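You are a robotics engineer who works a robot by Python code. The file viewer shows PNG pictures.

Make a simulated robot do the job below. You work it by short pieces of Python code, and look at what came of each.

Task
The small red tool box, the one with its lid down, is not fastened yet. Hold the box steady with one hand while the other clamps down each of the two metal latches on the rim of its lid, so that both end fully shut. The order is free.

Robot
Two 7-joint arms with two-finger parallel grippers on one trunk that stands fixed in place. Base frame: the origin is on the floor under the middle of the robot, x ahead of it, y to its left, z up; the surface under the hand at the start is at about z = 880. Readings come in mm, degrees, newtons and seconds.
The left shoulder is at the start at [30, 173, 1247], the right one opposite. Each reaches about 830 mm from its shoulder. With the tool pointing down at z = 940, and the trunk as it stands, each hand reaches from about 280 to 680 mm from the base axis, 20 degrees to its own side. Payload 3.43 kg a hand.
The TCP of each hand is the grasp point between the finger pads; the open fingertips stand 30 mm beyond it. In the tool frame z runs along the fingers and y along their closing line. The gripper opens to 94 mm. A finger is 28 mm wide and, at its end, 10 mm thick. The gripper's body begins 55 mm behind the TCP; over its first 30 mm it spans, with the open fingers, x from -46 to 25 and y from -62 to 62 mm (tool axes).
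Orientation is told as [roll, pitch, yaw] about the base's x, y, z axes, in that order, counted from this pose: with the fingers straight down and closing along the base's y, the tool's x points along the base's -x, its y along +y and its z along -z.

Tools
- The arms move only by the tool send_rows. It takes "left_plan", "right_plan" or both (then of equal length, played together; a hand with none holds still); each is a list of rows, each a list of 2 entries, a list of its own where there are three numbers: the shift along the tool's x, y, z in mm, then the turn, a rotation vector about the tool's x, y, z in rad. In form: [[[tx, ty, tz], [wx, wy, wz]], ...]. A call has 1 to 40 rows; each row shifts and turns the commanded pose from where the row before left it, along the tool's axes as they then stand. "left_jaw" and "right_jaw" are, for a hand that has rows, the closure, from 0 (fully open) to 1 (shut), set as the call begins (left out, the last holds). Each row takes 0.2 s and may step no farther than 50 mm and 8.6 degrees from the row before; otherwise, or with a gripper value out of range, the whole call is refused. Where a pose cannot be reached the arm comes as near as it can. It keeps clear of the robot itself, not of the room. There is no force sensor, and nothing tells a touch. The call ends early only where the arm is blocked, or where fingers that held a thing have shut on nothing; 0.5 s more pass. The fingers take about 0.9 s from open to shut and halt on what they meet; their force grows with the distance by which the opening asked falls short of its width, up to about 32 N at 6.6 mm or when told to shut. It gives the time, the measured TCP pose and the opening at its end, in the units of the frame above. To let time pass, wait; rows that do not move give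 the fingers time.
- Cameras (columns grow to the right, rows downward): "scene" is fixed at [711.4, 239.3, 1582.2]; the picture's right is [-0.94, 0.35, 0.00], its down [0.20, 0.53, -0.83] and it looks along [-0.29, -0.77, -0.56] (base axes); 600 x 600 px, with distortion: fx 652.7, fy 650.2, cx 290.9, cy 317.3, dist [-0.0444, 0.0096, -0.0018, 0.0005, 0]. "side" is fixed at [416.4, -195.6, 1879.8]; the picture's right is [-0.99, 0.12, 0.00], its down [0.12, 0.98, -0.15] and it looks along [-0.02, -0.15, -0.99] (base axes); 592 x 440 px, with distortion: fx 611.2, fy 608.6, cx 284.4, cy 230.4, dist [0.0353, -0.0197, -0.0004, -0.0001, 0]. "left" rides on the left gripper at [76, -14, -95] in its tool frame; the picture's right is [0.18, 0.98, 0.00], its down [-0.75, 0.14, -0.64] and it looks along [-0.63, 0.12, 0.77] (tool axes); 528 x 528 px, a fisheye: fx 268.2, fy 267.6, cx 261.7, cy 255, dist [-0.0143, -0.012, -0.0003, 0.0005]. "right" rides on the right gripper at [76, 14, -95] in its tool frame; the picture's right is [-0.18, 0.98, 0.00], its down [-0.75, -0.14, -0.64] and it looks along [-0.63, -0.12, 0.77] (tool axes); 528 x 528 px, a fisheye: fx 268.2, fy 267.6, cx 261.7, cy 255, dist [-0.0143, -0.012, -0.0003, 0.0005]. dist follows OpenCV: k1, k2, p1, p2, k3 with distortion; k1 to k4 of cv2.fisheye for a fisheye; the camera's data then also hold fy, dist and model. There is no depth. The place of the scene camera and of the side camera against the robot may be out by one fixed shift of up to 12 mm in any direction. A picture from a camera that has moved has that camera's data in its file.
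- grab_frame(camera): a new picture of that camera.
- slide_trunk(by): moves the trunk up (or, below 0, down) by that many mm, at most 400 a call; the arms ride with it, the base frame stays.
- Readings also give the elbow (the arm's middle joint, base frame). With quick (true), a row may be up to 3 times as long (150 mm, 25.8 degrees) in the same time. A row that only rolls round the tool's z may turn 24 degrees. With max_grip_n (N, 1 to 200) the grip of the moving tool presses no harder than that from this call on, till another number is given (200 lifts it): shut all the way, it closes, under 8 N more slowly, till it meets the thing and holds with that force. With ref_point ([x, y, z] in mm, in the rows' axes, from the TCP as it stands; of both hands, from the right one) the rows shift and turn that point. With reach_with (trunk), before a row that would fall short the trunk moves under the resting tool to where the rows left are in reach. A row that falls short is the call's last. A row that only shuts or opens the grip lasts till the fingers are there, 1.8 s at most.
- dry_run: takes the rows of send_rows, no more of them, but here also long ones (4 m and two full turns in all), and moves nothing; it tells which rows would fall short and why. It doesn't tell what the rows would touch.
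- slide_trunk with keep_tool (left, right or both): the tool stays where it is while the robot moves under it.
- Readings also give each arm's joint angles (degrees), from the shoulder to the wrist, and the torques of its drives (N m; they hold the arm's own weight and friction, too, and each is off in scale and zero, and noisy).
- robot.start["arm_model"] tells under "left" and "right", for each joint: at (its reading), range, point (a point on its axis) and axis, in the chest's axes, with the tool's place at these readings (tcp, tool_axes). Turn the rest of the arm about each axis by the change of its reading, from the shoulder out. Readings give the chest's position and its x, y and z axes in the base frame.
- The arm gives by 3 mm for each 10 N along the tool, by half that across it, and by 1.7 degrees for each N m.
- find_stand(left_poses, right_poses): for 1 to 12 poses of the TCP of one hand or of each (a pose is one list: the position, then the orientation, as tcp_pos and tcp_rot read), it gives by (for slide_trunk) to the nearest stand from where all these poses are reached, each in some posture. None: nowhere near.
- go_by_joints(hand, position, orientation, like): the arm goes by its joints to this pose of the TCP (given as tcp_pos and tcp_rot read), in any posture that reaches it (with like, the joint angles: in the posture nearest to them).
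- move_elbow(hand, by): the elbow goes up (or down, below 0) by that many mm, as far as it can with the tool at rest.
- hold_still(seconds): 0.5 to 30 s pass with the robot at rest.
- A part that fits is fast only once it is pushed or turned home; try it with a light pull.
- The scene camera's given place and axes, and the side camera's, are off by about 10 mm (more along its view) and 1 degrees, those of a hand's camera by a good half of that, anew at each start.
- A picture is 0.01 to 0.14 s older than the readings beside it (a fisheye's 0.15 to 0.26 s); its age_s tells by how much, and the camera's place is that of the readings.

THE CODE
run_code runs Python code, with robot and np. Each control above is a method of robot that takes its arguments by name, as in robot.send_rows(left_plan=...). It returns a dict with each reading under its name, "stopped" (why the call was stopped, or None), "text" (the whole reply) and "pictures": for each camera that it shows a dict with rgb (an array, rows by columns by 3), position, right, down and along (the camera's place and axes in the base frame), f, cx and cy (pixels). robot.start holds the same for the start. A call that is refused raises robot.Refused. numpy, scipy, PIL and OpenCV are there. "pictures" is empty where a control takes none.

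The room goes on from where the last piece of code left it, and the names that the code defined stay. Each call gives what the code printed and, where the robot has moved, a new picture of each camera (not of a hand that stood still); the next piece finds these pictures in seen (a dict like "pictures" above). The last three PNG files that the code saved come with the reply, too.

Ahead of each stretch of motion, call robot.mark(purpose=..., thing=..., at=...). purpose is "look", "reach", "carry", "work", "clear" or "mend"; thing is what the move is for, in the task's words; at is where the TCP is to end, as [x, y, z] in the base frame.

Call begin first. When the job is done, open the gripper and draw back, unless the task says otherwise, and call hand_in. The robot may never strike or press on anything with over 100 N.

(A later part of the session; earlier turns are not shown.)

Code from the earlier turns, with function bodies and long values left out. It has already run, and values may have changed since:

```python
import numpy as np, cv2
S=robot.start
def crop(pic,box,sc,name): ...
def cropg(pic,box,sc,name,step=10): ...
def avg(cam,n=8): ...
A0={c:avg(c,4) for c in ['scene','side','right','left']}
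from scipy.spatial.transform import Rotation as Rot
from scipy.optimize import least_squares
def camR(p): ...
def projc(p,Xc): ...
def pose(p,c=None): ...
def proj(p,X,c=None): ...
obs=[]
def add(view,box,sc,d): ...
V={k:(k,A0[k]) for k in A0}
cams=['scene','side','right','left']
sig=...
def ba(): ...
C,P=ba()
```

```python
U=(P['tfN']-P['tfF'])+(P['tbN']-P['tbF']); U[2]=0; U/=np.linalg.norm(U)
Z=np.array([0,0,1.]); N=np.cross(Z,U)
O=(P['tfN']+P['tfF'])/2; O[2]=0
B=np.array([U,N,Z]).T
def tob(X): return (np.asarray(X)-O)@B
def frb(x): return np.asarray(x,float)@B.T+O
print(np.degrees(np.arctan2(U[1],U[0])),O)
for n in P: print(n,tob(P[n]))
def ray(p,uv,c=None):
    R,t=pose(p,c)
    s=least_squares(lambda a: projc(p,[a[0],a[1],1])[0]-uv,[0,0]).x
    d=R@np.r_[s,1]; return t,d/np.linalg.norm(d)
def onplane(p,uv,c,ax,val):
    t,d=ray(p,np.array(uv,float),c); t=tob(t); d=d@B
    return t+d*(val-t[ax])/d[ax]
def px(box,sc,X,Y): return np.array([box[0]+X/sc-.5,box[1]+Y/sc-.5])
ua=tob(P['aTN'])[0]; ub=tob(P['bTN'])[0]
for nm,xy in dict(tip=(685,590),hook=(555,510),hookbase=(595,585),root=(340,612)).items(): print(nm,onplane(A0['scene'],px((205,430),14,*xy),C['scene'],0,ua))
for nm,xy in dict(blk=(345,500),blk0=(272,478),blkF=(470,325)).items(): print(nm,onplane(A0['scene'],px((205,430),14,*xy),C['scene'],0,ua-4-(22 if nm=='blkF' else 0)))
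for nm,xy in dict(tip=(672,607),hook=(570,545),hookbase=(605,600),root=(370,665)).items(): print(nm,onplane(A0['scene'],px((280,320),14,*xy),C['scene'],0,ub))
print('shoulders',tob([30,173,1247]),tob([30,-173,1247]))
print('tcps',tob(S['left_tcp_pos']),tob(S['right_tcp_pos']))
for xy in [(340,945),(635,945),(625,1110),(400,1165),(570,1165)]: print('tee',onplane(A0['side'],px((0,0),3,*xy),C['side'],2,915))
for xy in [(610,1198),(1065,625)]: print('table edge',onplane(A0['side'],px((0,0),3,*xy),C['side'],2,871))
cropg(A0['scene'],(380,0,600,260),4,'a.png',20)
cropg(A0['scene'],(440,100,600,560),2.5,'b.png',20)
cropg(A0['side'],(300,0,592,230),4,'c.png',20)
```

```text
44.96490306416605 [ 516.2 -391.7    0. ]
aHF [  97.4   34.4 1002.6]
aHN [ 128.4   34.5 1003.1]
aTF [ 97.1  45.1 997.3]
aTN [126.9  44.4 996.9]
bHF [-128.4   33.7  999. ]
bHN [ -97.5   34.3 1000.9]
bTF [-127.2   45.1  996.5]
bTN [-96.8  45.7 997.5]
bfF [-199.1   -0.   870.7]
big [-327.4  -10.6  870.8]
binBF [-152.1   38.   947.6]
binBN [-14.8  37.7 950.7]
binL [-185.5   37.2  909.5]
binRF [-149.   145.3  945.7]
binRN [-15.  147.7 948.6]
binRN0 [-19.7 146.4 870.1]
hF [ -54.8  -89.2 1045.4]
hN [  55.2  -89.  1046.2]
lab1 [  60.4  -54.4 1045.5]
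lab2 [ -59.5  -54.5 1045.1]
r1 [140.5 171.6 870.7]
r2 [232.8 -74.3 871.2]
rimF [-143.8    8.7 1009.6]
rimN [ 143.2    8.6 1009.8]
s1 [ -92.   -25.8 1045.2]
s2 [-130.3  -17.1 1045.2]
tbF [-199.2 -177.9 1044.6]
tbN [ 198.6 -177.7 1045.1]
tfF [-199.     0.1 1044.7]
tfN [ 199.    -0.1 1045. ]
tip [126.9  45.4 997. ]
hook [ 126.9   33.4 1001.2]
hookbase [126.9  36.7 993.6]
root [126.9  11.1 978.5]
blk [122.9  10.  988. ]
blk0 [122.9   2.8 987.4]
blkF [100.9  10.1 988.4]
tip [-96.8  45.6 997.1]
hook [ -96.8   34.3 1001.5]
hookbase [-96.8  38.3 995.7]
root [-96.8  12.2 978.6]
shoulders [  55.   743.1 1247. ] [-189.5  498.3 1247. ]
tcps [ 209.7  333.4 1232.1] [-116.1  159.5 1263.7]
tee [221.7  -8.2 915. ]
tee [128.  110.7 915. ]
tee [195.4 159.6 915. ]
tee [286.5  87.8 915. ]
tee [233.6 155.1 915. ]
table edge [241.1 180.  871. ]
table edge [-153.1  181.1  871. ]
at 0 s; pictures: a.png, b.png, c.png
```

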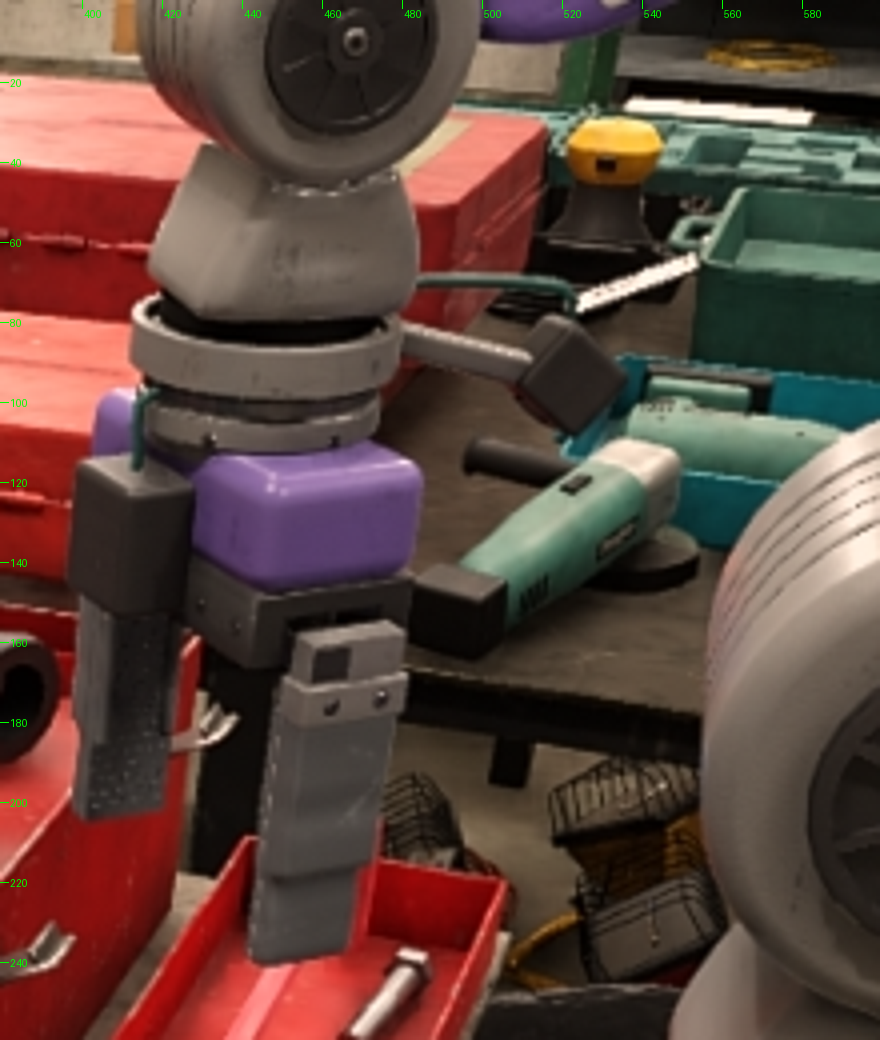

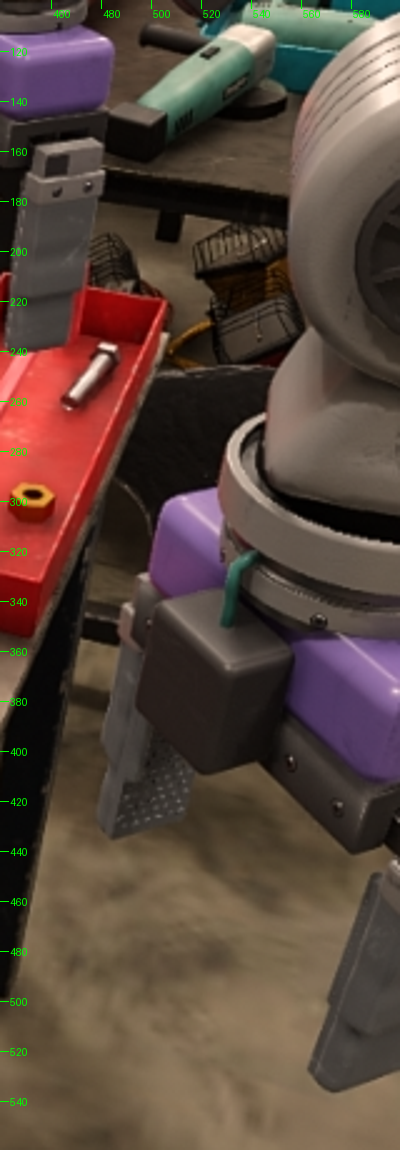

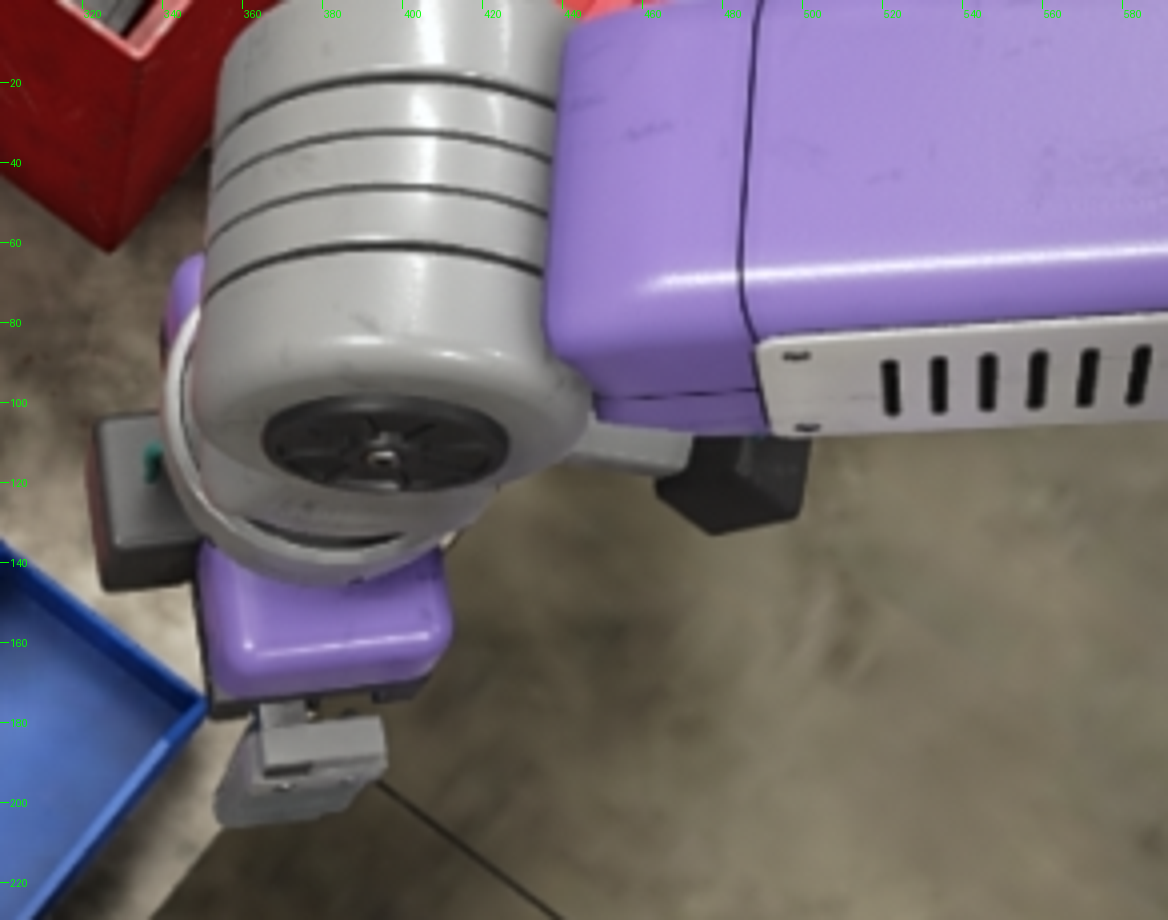

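```python
from PIL import ImageDraw
R0=np.diag([-1.,1,-1])
def rpy2R(r): return Rot.from_euler('xyz',r,degrees=True).as_matrix()@R0
def R2rpy(R): return Rot.from_matrix(R@R0.T).as_euler('xyz',degrees=True)
def tcp(r,h): return np.array(r[h+'_tcp_pos'],float),rpy2R(r[h+'_tcp_rot'])
def fingers(r,h):
    p,R=tcp(r,h); w=r[h+'_gripper_width']/2; L=[]
    for s in (1,-1):
        q=np.array([[14,s*w,30],[-14,s*w,30],[-14,s*(w+10),30],[14,s*(w+10),30],[14,s*w,30]],float)
        L.append(q@R.T+p)
        for x in (14,-14): L.append(np.array([[x,s*w,30],[x,s*w,-20]])@R.T+p)
    return L
def overlay(pic,c,lines,box,sc,name,step=20):
    im=cropg(pic,box,sc,None,step); d=ImageDraw.Draw(im)
    for l in lines:
        l=np.asarray(l,float); pts=np.concatenate([np.linspace(l[i],l[i+1],12) for i in range(len(l)-1)])
        uv=(proj(pic,pts,c)-np.array(box[:2])+.5)*sc
        d.line([tuple(a) for a in uv],fill=(0,255,255))
    if name: im.save(name)
    return im
F=fingers(S,'left')+fingers(S,'right')
overlay(A0['scene'],C['scene'],F,(380,150,500,260),8,'a.png')
overlay(A0['scene'],C['scene'],F,(460,380,600,560),6,'b.png')
overlay(A0['side'],C['side'],F,(330,160,420,230),10,'c.png')
for xy in [(460,270),(495,234),(530,198)]: print('handle',onplane(A0['scene'],px((40,255),3,*xy),C['scene'],1,-89))
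for xy in [(345,870),(410,903)]: print('handle',onplane(A0['right'],px((130,80),4,*xy),C['right'],1,-89))
```

```text
handle [  30.3  -89.  1075. ]
handle [   1.8  -89.  1075.2]
handle [ -28.2  -89.  1075.5]
handle [ -42.2  -89.  1076.3]
handle [ -11.6  -89.  1078.9]
at 0 s; pictures: a.png, b.png, c.png
```

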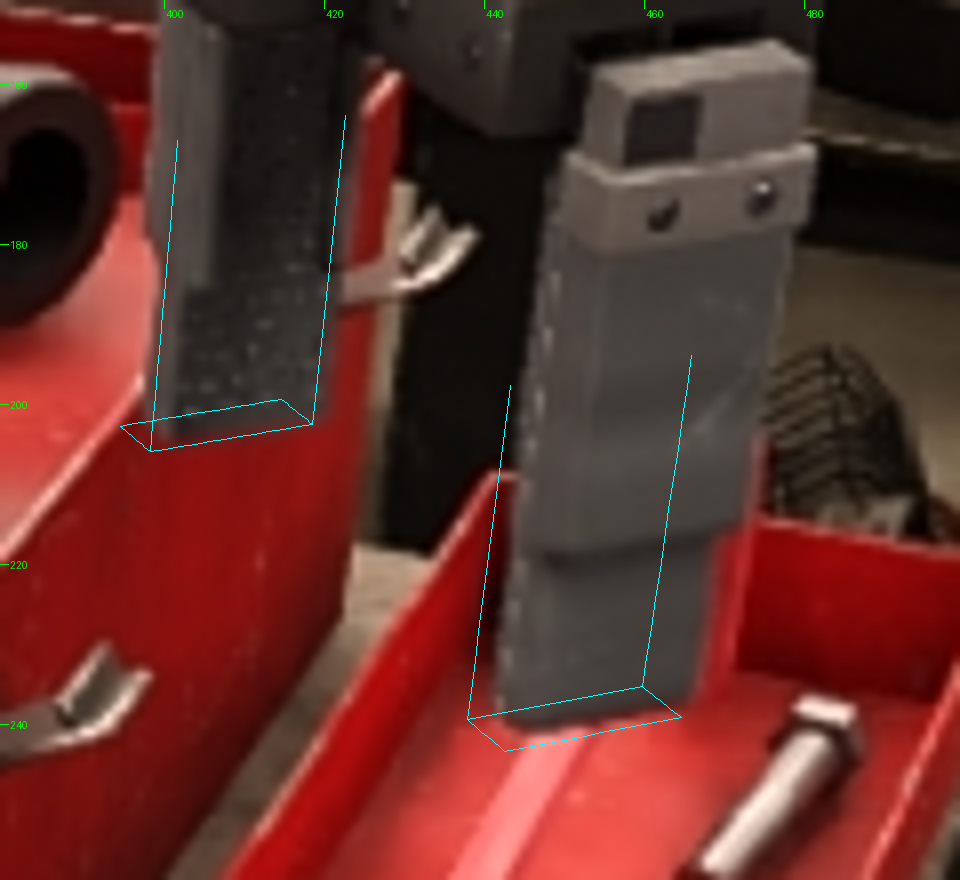

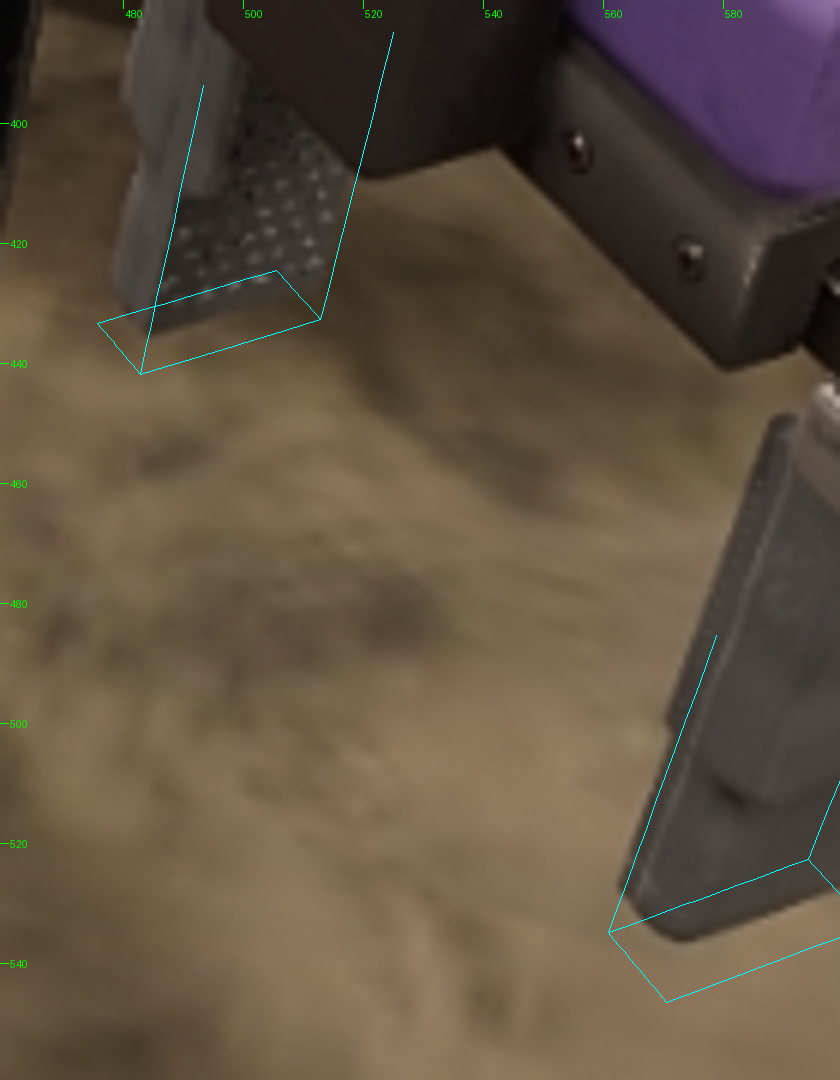

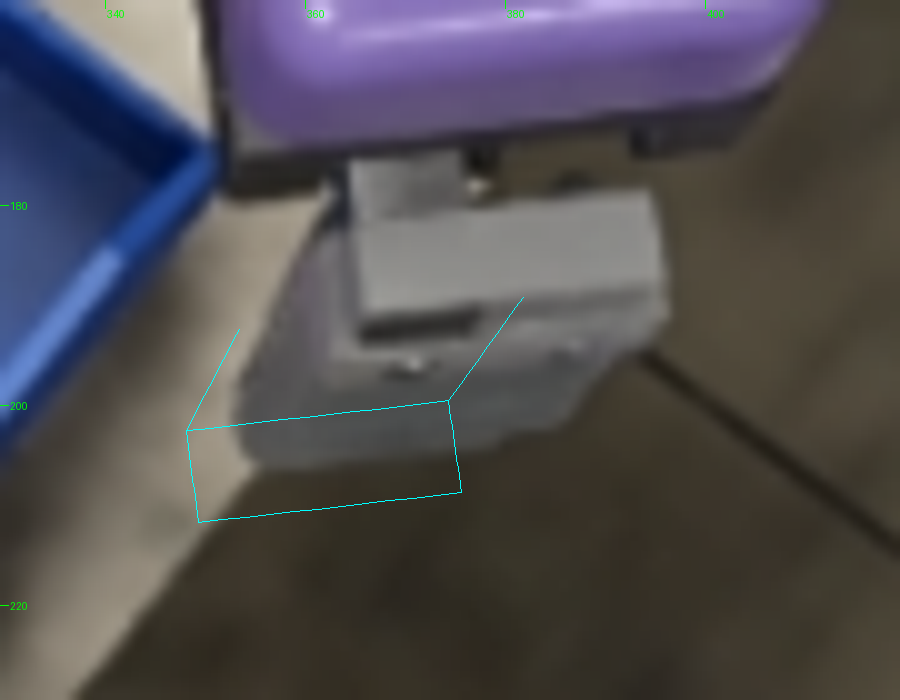

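```python
def bright(p,g=.6):
    q=dict(p); q['rgb']=(255*(p['rgb']/255.)**g).astype(np.uint8); return q
overlay(bright(A0['left']),None,fingers(S,'left'),(110,140,410,320),4,'a.png')
overlay(bright(A0['right']),None,fingers(S,'right'),(110,140,410,320),4,'b.png')
for h in ['left','right']:
    p,R=tcp(S,h); print(h,(A0[h]['position']-p)@R)
```

```text
left [ 74.5 -15.3 -93.9]
right [ 75.3  15.2 -96.7]
at 0 s; pictures: a.png, b.png
```

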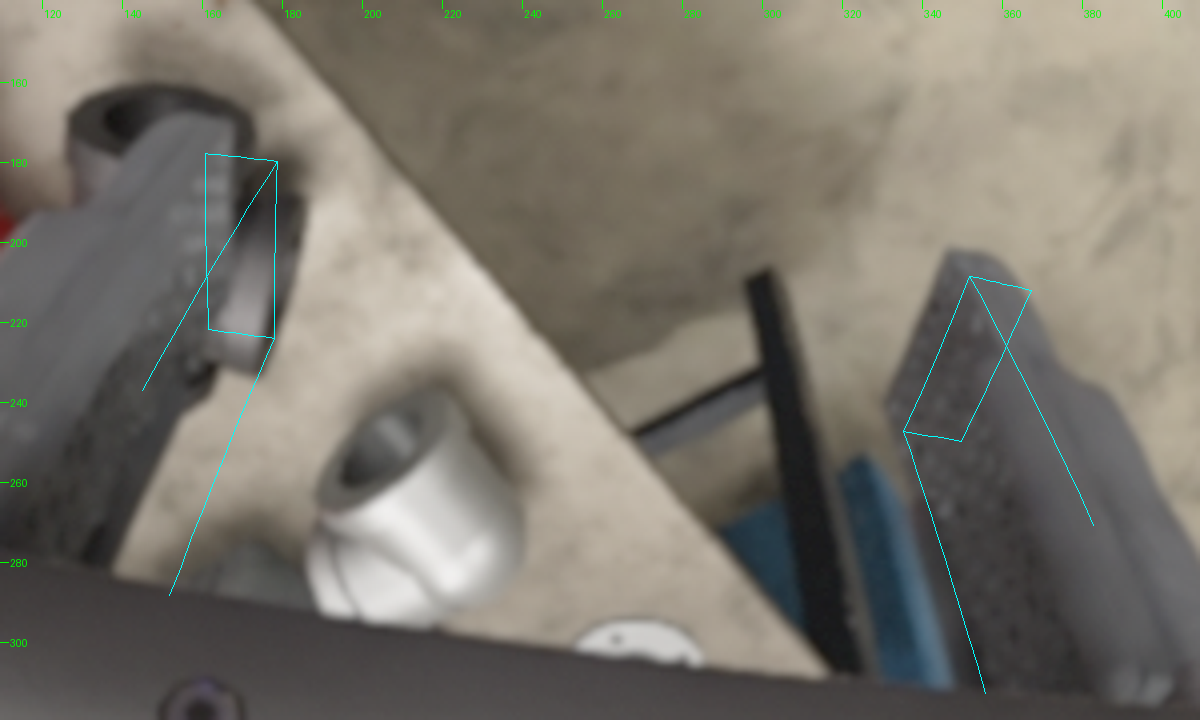

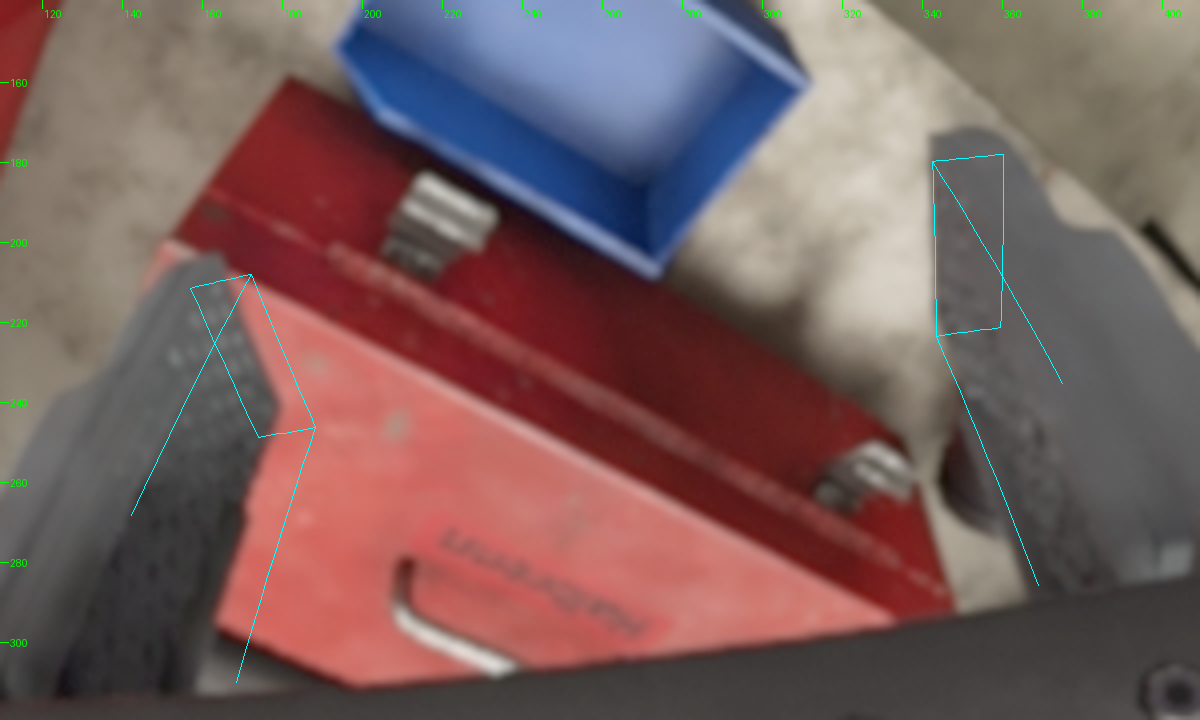

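```python
fobs=[]
def addf(view,r,h,box,sc,lst,s=1.0):
    for (sx,sy),(X,Y) in lst: fobs.append((view,tcp(r,h),r[h+'_gripper_width']/2,sx,sy,px(box,sc,X,Y),s))
addf('left',S,'left',(110,140),4,[((1,-1),(233,120)),((1,1),(947,248)),((-1,1),(884,405))],2)
addf('right',S,'right',(110,140),4,[((1,-1),(222,252)),((-1,-1),(282,405)),((1,1),(930,134)),((-1,1),(936,310))],2)
addf('scene',S,'right',(380,150),8,[((-1,-1),(170,440)),((1,-1),(328,418)),((-1,1),(497,708))])
addf('scene',S,'left',(460,380),6,[((-1,-1),(147,335)),((1,-1),(322,287)),((-1,1),(617,888))],1.5)
addf('side',S,'right',(330,160),10,[((-1,1),(230,400))],1.5)
def ba():
    names=sorted({o[1] for o in obs}); hv=[v for v in V if V[v][0] in('left','right')]
    k0=27+6*len(hv)
    def un(x): return {c:x[6*i:6*i+6] for i,c in enumerate(cams)},{n:x[k0+3*i:k0+3+3*i] for i,n in enumerate(names)},x[24:27],{v:x[27+6*i:33+6*i] for i,v in enumerate(hv)}
    def res(x,show=False):
        C,P,f,D=un(x); r=[C[c]/sig[c] for c in cams]; r.append(f/np.array([1,1,2]))
        for v in D: r.append(D[v]/np.array([1,1,1,.15,.15,.15]))
        for v,n,uv in obs:
            e=proj(V[v][1],P[n],C[V[v][0]]+D.get(v,0))[0]-uv; r.append(e/.7)
            if show and np.abs(e).max()>1.3: print('  ',v,n,e)
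        for v,(p,R),w,sx,sy,uv,s in fobs:
            e=proj(V[v][1],p+R@[sx*(14+f[0]),sy*(w+f[1]),30+f[2]],C[V[v][0]]+D.get(v,0))[0]-uv; r.append(e/s)
            if show: print('  f',v,e)
        zs=np.array([P[n][2] for n in ['tfN','tbN','tbF','tfF','s1','s2','lab1','lab2']]); r.append((zs-zs.mean())/.7)
        zs=np.array([P[n][2] for n in ['bfF','binRN0','big','r1','r2']]); r.append((zs-zs.mean())/1)
        return np.concatenate(r)
    x0=np.r_[np.zeros(k0),np.concatenate([P.get(n,np.array([550,-350,980])) for n in names])]
    s=least_squares(res,x0,loss='soft_l1',f_scale=2); print('cost',s.cost,len(s.fun)-len(x0)); res(s.x,True)
    return un(s.x)
C,P,ff,D=ba()
def setframe():
    global U,N,O,B
    U=(P['tfN']-P['tfF'])+(P['tbN']-P['tbF']); U[2]=0; U/=np.linalg.norm(U)
    N=np.cross(Z,U); O=(P['tfN']+P['tfF'])/2; O[2]=0; B=np.array([U,N,Z]).T
    print(np.degrees(np.arctan2(U[1],U[0])),O)
setframe()
for c in C: print(c,np.round(C[c],2).tolist())
print(ff,D)
for n in P: print(n,tob(P[n]))
```

```text
cost 53.24134633680471 111
   left binRF [-4.4 -5.1]
   left bTF [-1.8 -2.2]
  f left [0.4 1.5]
  f left [-0.5 -1. ]
  f left [-0.6 -1. ]
  f right [0.4 0.3]
  f right [1.8 0.6]
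  f right [ 0.5 -0.5]
  f right [ 0.3 -0. ]
  f scene [ 0.1 -0.2]
  f scene [ 0.  -0.7]
  f scene [-0.7  0. ]
  f scene [0.2 0.3]
  f scene [ 0.1 -0.3]
  f scene [0.3 1. ]
  f side [ 0.3 -0.5]
45.14065718375 [ 522.3 -385.1    0. ]
scene [4.05, 10.4, 2.3, -0.04, -0.82, 0.14]
side [-2.99, 4.68, 8.23, -0.14, -0.27, -0.55]
right [2.86, 2.79, 3.98, 0.01, -0.31, -0.05]
left [4.49, 5.03, 1.64, 0.22, 0.06, -0.18]
[-0.3  0.9 -0.2] {'right': array([ 0.2,  0.2,  0.1,  0. , -0. , -0. ]), 'left': array([ 0.3,  0.3,  0.1,  0. ,  0. , -0. ])}
aHF [  97.2   34.4 1004.4]
aHN [ 128.2   34.5 1004.9]
aTF [ 96.8  45.2 999.1]
aTN [126.6  44.5 998.7]
bHF [-128.2   33.7 1001.4]
bHN [ -97.4   34.3 1003.2]
bTF [-127.2   45.1  998.3]
bTN [-96.6  45.5 999.1]
bfF [-198.1    0.4  874.8]
big [-325.2  -10.   874.9]
binBF [-151.6   37.9  949.7]
binBN [-14.6  37.8 952.9]
binL [-185.2   36.8  910.6]
binRF [-149.9  145.7  949.5]
binRN [-14.9 147.4 951. ]
binRN0 [-18.  146.5 874.6]
hF [ -54.7  -89.1 1047.4]
hN [  54.9  -89.2 1047.1]
lab1 [  60.1  -54.6 1047. ]
lab2 [ -59.6  -54.6 1046.8]
r1 [140.6 171.6 874.7]
r2 [233.2 -73.  875.1]
rimF [-143.5    8.7 1011.9]
rimN [ 143.     8.6 1011.6]
s1 [ -92.   -25.9 1046.9]
s2 [-130.2  -17.1 1046.9]
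tbF [-198.6 -177.6 1046.7]
tbN [ 198.6 -177.4 1046.8]
tfF [-198.8    0.1 1046.7]
tfN [ 198.8   -0.1 1046.7]
at 0 s; pictures: none, as the robot has not moved
```

```python
obs[:]=[o for o in obs if not (o[0]=='left' and o[1] in('binRF','bTF','binBF'))]
C,P,ff,D=ba(); setframe()
from scipy.spatial.transform import Slerp
cmd={'left':(np.array(S['left_tcp_pos'],float),R0.copy()),'right':(np.array(S['right_tcp_pos'],float),R0.copy())}
def RL(t=45):
    t=np.radians(t); z=-np.sin(t)*N-np.cos(t)*Z; x=np.cos(t)*N-np.sin(t)*Z
    return np.array([x,np.cross(z,x),z]).T
def RR(t=14):
    t=np.radians(t); z=-np.sin(t)*N-np.cos(t)*Z; x=-U
    return np.array([x,np.cross(z,x),z]).T
EDGE=np.array([-14,0,30.])
def LE(u,n,z,t=45): R=RL(t); return frb([u,n,z])-R@EDGE,R
def rows(start,poses):
    p,R=start; out=[]
    for q,Q in poses:
        out.append([(R.T@(q-p)).tolist(),Rot.from_matrix(R.T@Q).as_rotvec().tolist()]); p,R=q,Q
    return out
def ease(n): s=np.arange(1,n+1)/n; return s*s*(3-2*s)
def bez(start,end,n,via=(),rot_end=1.0):
    from math import comb
    pts=[start[0],*via,end[0]]; k=len(pts)-1
    sl=Slerp([0,1],Rot.from_matrix([start[1],end[1]]))
    return [(sum(comb(k,i)*s**i*(1-s)**(k-i)*pts[i] for i in range(k+1)),sl(min(1,s/rot_end)).as_matrix()) for s in ease(n)]
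gR=(frb([0,-88,1080]),RR()); preR=(gR[0]-65*gR[1][:,2],gR[1])
preL=LE(112,88,996)
print(preL[0],R2rpy(preL[1]),preR[0],R2rpy(preR[1]))
Lp=[preL,preL,LE(112,40,985),LE(112,6,1011),LE(112,70,1000),LE(-112,70,990),LE(-112,40,985),LE(-112,6,1011),LE(-60,150,1100)]
Rp=[preR]+[gR]*8
r=robot.dry_run(left_plan=rows(cmd['left'],Lp),right_plan=rows(cmd['right'],Rp)); print(r['text'])
f=lambda p:[*p[0].tolist(),*R2rpy(p[1]).tolist()]
print(robot.find_stand(left_poses=[f(p) for p in Lp],right_poses=[f(preR),f(gR)])['text'])
```

```text
cost 21.538525159374647 105
  f left [0.2 1.5]
  f left [ 0.3 -0.7]
  f left [-0.1 -0.7]
  f right [0.5 0.2]
  f right [1.9 0.6]
  f right [ 0.1 -0.4]
  f right [-0.1 -0.1]
  f scene [ 0.1 -0. ]
  f scene [ 0.  -0.4]
  f scene [-0.7  0.3]
  f scene [0.2 0. ]
  f scene [ 0.1 -0.5]
  f scene [0.2 0.5]
  f side [ 0.2 -0.8]
45.0981402429821 [ 522.7 -383.8    0. ]
[ 517.4 -220.4 1007.3] [ -0.  -45.  -44.9] [ 573.9 -434.8 1143.1] [-14.    0.   45.1]
every row is in reach
by: 0.0
at 0 s; pictures: scene, side
```

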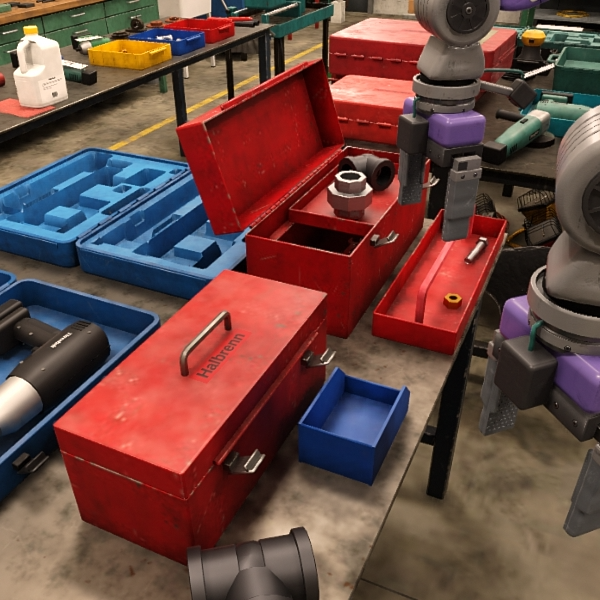

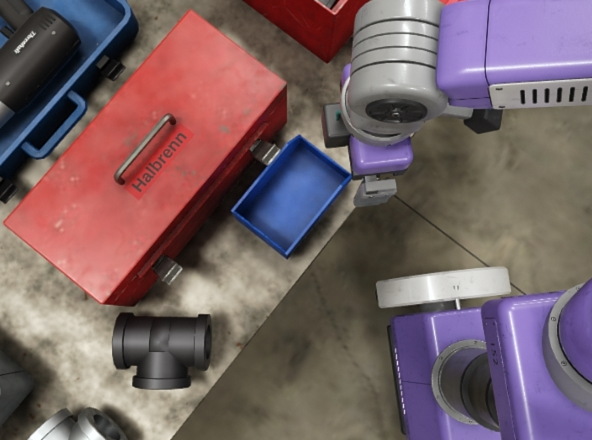

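```python
def go(left=None,right=None,**kw):
    a={}
    if left: a['left_plan']=rows(cmd['left'],left)
    if right: a['right_plan']=rows(cmd['right'],right)
    r=robot.send_rows(**a,**kw)
    if left: cmd['left']=left[-1]
    if right: cmd['right']=right[-1]
    print(r['stopped']); print(r['text'])
    for h in cmd:
        p,R=tcp(r,h); print(h,'box',tob(p),'err',(p-cmd[h][0])@B,'rot err',np.degrees(Rot.from_matrix(R@cmd[h][1].T).as_rotvec())@B)
    return r
n=13
pl=bez(cmd['left'],preL,n); pr=bez(cmd['right'],preR,n,via=[preR[0]-80*preR[1][:,2]+30*N])
for h,p in (('left',pl),('right',pr)):
    rw=np.array(rows(cmd[h],p)); print(np.linalg.norm(rw[:,0],axis=1).max(),np.degrees(np.linalg.norm(rw[:,1],axis=1).max()))
robot.mark(purpose='reach',thing='small red tool box: its handle (right hand) and the first metal latch (left hand)',at=preR[0].tolist())
r1=go(pl,pr,left_jaw=0.45,right_jaw=0.68)
```

```text
37.068673210826475 7.224131022499134
37.306417060101374 5.42535958448543
None
clock: 3.1
left_tcp_pos: [517.2, -222.9, 1005.5]
left_tcp_rot: [0.0, -44.9, -45.0]
left_gripper_width: 51.5
left_joint angles: [-49.7, 74.0, -24.4, 88.5, -38.2, -16.3, 38.6]
left_joint torques: [-7.13, -15.13, -0.27, -5.51, 0.29, -0.55, 0.06]
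left_elbow: [246.5, -26.9, 1380.3]
right_tcp_pos: [573.5, -436.1, 1143.3]
right_tcp_rot: [-14.3, 0.1, 45.0]
right_gripper_width: 29.6
right_joint angles: [22.6, 42.3, 5.9, 63.9, -34.2, 57.7, -51.2]
right_joint torques: [-4.26, -15.52, 2.85, -3.44, -0.07, -0.31, 0.14]
right_elbow: [254.9, -331.4, 1417.2]
left joints allow a turn about the tool's z of: [120.0, -320.0]
right joints allow a turn about the tool's z of: [260.0, -130.0]
trunk travel left (down, up): [-363.0, 47.0]
chest position: [-1.0, -0.3, 1244.8]
chest axes: [[1.0, 0.0, 0.0002], [0.0, 1.0, 0.0001], [-0.0002, -0.0001, 1.0]]
left box [ 110.1  117.5 1005.5] err [-1.9 -1.7 -1.8] rot err [ 0.1 -0.  -0.1]
right box [  -1.2  -72.9 1143.3] err [-1.2 -0.6  0.2] rot err [-0.3  0.1 -0.1]
at 3 s; pictures: scene, right, left, side
```

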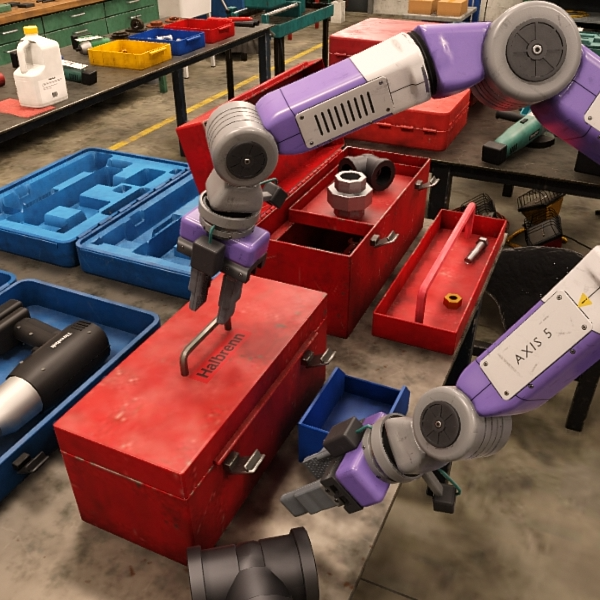

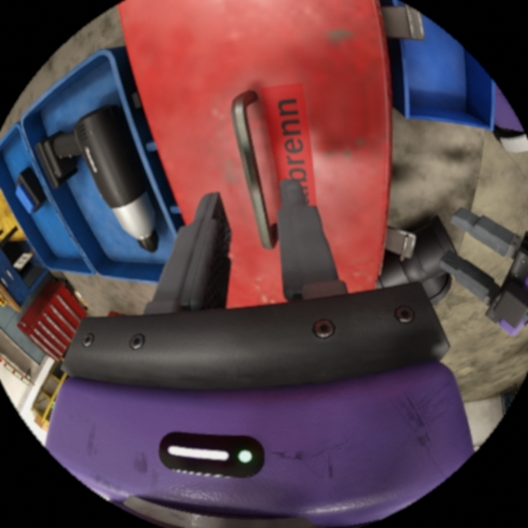

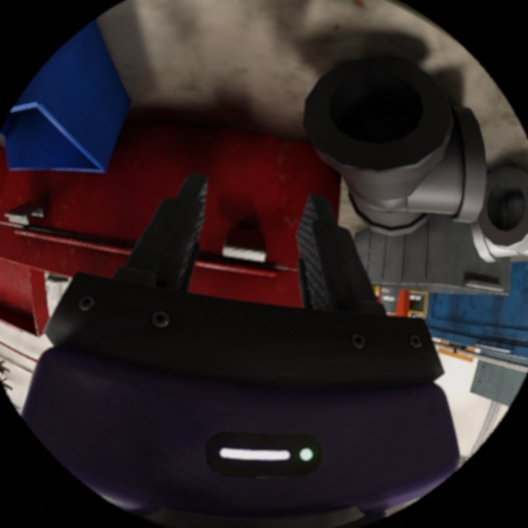

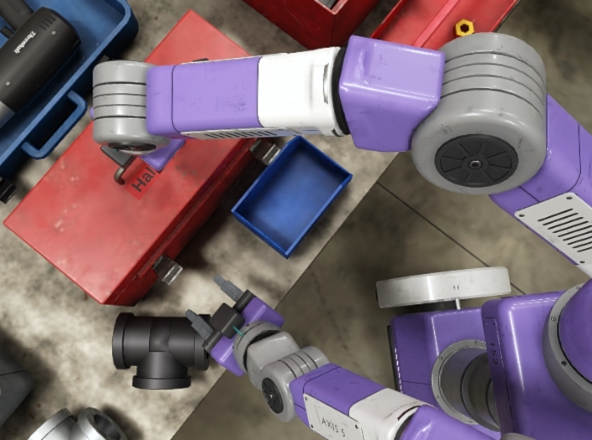

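```python
A1={c:avg(c,6) for c in ['scene','side','right','left']}
for n_ in ['tfN','aTN','aTF','bTN','bTF','rimN','rimF','hN','hF']: print(n_,tob(P[n_]))
def boxlines(thA=61,thB=61):
    zt=P['tfN'][2]; L=[]
    L.append(frb([[-199,0,zt],[199,0,zt],[199,-177.5,zt],[-199,-177.5,zt],[-199,0,zt]]))
    L.append(frb([[-55,-89,zt],[-55,-89,zt+29],[55,-89,zt+29],[55,-89,zt]]))
    L.append(frb([[-143.3,0,zt-35],[-143.3,8.7,zt-35],[143.3,8.7,zt-35],[143.3,0,zt-35]]))
    for u,th in((112,thA),(-112,thB)):
        th=np.radians(th); h=np.array([11.5,zt-66.5]); t=h+38.5*np.array([np.sin(th),np.cos(th)])
        L.append(frb([[u-15,*h],[u-15,*t],[u+15,*t],[u+15,*h],[u-15,*h]]))
    return L
F=fingers(r1,'left')+fingers(r1,'right')
overlay(bright(A1['left']),C['left'],boxlines()+F,(160,150,360,310),6,'a.png')
overlay(A1['right'],C['right'],boxlines()+F,(180,0,500,300),4,'b.png')
overlay(A1['scene'],C['scene'],boxlines()+F,(160,270,380,530),4.5,'c.png')
```

```text
scene 0.6664380502155258
side 0.6602304180325052
right 4.006177319656256
left 1.526611890496674
tfN [ 198.9   -0.1 1047.3]
aTN [126.9  44.8 999.7]
aTF [ 97.1  45.4 999.9]
bTN [-96.5  45.5 999.5]
bTF [-127.7   45.6  999.6]
rimN [ 143.1    8.8 1012.4]
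rimF [-143.4    8.8 1012.7]
hN [  55.   -89.2 1047.4]
hF [ -54.7  -89.1 1047.8]
at 3 s; pictures: a.png, b.png, c.png
```

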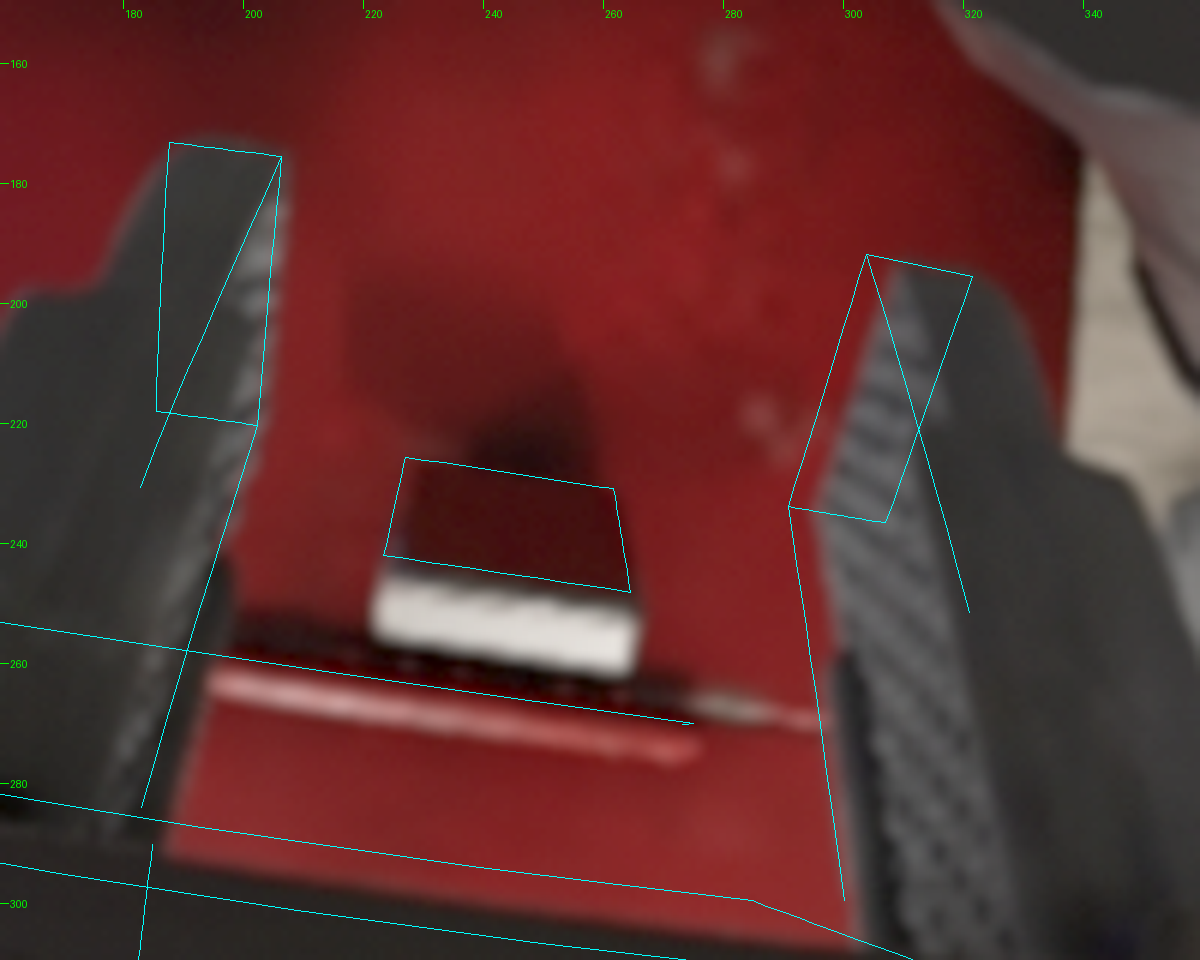

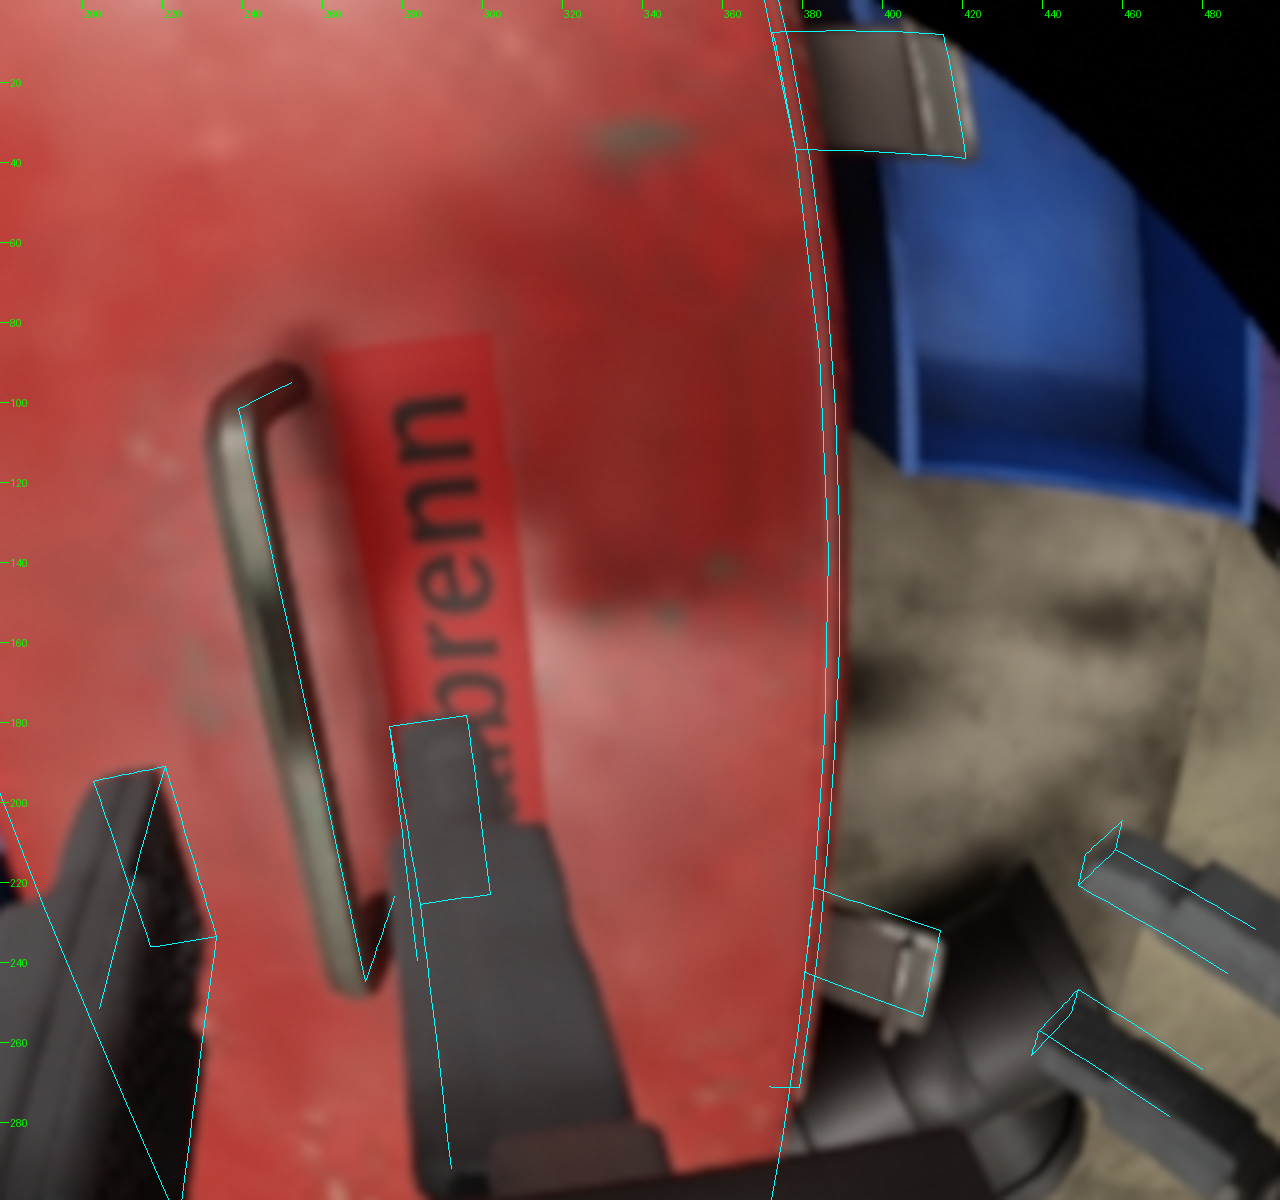

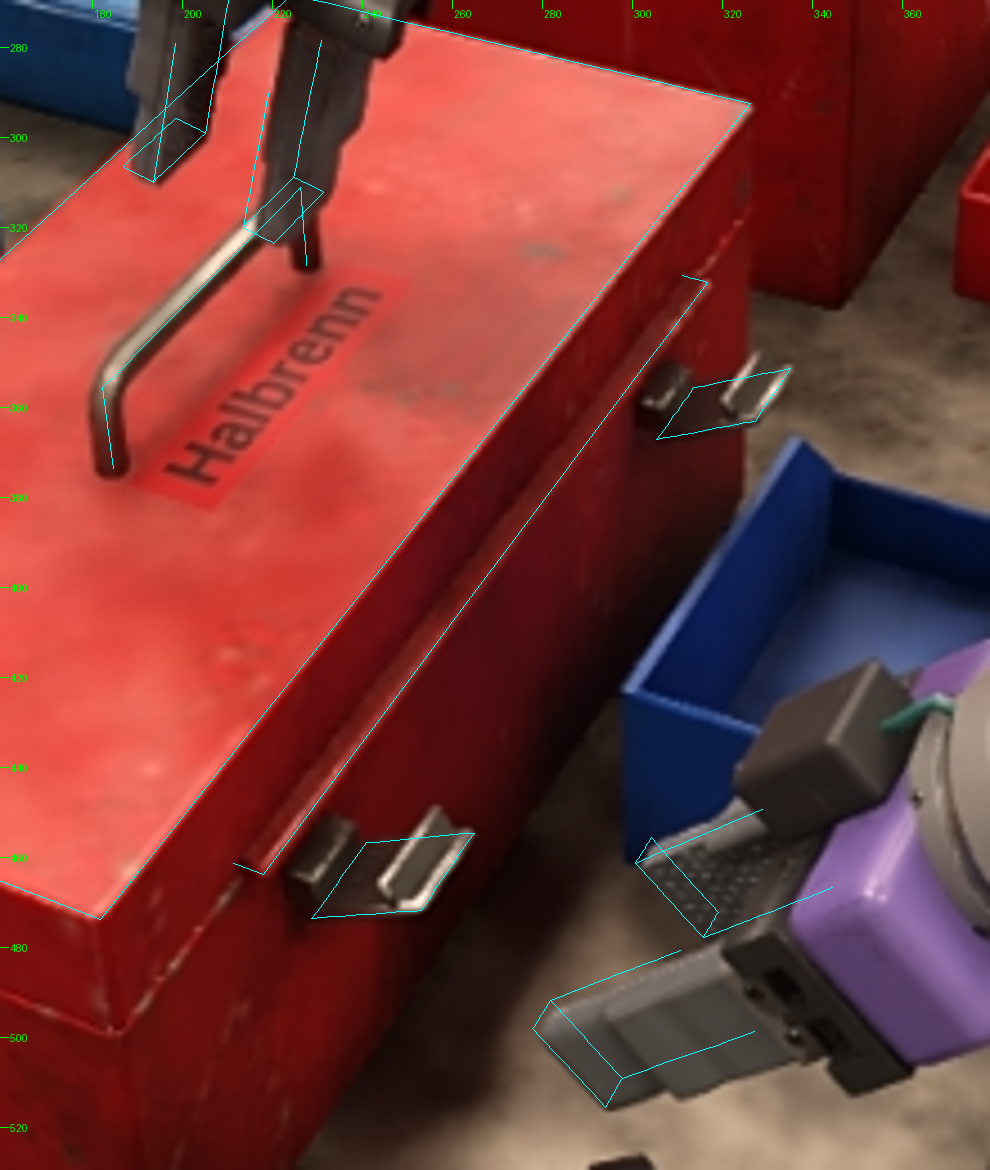

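```python
for c in ['left','right','scene','side']: V[c+'1']=(c,A1[c])
add('left1',(160,150),6,dict(aTF=(378,585),aTN=(640,618),aHF=(374,628),aHN=(630,668),rimN=(700,742)))
add('right1',(180,0),4,dict(s1=(635,140),hF=(292,385),lab2=(492,332),binBN=(903,472),binRN=(1256,523),bTN=(975,157),aTF=(943,937),aTN=(927,1025),binRF=(1256,317)))
addf('left1',r1,'left',(160,150),6,[((1,-1),(292,152)),((1,1),(895,260)),((-1,1),(812,512))],2)
addf('right1',r1,'right',(180,0),4,[((1,-1),(160,768)),((-1,-1),(213,935))],2)
addf('scene1',r1,'left',(160,270),4.5,[((-1,-1),(640,865)),((1,-1),(705,937)),((-1,1),(553,1003))],1)
C,P,ff,D=ba(); setframe()
for c in C: print(c,np.round(C[c],2).tolist())
print(ff,D)
for n_ in P: print(n_,tob(P[n_]))
for h in cmd: print(h,tob(cmd[h][0]),tob(tcp(r1,h)[0]))
print('handle',onplane(A1['right'],px((180,0),4,270,650),C['right']+D['right1'],1,-89),onplane(A0['scene'],px((40,255),3,495,234),C['scene'],1,-89))
overlay(bright(A1['left']),C['left']+D['left1'],boxlines()+F,(160,150,360,310),6,'a.png')
overlay(A1['side'],C['side'],boxlines()+F,(130,230,270,350),8,'b.png')
```

```text
cost 197.50093126533358 149
   right binRF [6.9 1.6]
   right aTN [ 1.4 -0.4]
   right1 binRF [ -0.  -52.7]
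  f left [0.2 1.1]
  f left [ 1.  -0.8]
  f left [ 0.5 -0.3]
  f right [ 0.2 -0. ]
  f right [1.7 0.5]
  f right [ 0.1 -0.6]
  f right [-0.3 -0.1]
  f scene [0.1 0.2]
  f scene [ 0.  -0.2]
  f scene [-0.9  0.2]
  f scene [0.4 0.5]
  f scene [ 0.3 -0.1]
  f scene [-0.   0.4]
  f side [ 0.2 -1. ]
  f left1 [-2.5  1.2]
  f left1 [-1.3  0.4]
  f left1 [-0.8  0.4]
  f right1 [-0.1  0.5]
  f right1 [-0.7  0.6]
  f scene1 [-0.2  0.1]
  f scene1 [0.1 0.4]
  f scene1 [-0.3  0.8]
45.14831383325992 [ 522.6 -383.2    0. ]
scene [3.09, 10.36, 1.59, 0.02, -0.74, 0.06]
side [-2.51, 2.13, 6.91, -0.39, -0.3, -0.63]
right [2.09, 2.77, 3.7, -0.17, 0.02, -0.1]
left [3.76, 4.29, 3.67, 0.05, 0.07, -0.26]
[-0.3  0.6 -1.1] {'right': array([ 0.2,  0.2,  0.2, -0. , -0. ,  0.1]), 'left': array([ 0.7,  0.5, -0.5, -0. , -0. , -0. ]), 'left1': array([-0.4, -0.2,  0.6,  0. ,  0. , -0. ]), 'right1': array([-0. , -0. , -0. ,  0. ,  0. , -0.1])}
aHF [  96.2   34.3 1007. ]
aHN [ 128.    34.5 1007.5]
aTF [  96.3   45.2 1002.6]
aTN [ 126.9   45.2 1002.2]
bHF [-127.9   33.7 1004.2]
bHN [ -97.3   34.3 1006. ]
bTF [-127.3   45.4 1001.8]
bTN [ -97.    45.2 1001.4]
bfF [-196.5    1.   879.7]
big [-323.    -9.2  879.8]
binBF [-150.8   38.   953.3]
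binBN [-14.8  36.8 954.5]
binL [-183.8   37.3  916.1]
binRF [-140.6  149.6  962. ]
binRN [-14.6 147.3 954.5]
binRN0 [-16.2 146.6 879.6]
hF [ -54.7  -89.  1049.8]
hN [  54.7  -89.1 1049.2]
lab1 [  59.8  -54.5 1049.4]
lab2 [ -59.6  -54.3 1049.3]
r1 [140.8 171.6 879.4]
r2 [233.2 -71.6 879.8]
rimF [-143.2    8.7 1014.8]
rimN [ 142.8    8.7 1014.3]
s1 [ -92.   -26.4 1049.2]
s2 [-130.1  -17.2 1049.3]
tbF [-198.  -177.  1049.1]
tbN [ 198.1 -176.8 1049.2]
tfF [-198.4    0.1 1049.2]
tfN [ 198.4   -0.1 1049.1]
left [ 111.7  118.5 1007.3] [ 109.8  116.9 1005.5]
right [  -0.5  -72.8 1143.1] [  -1.6  -73.4 1143.3]
handle [ -18.8  -89.  1087.8] [   1.5  -89.  1079. ]
at 3 s; pictures: a.png, b.png
```

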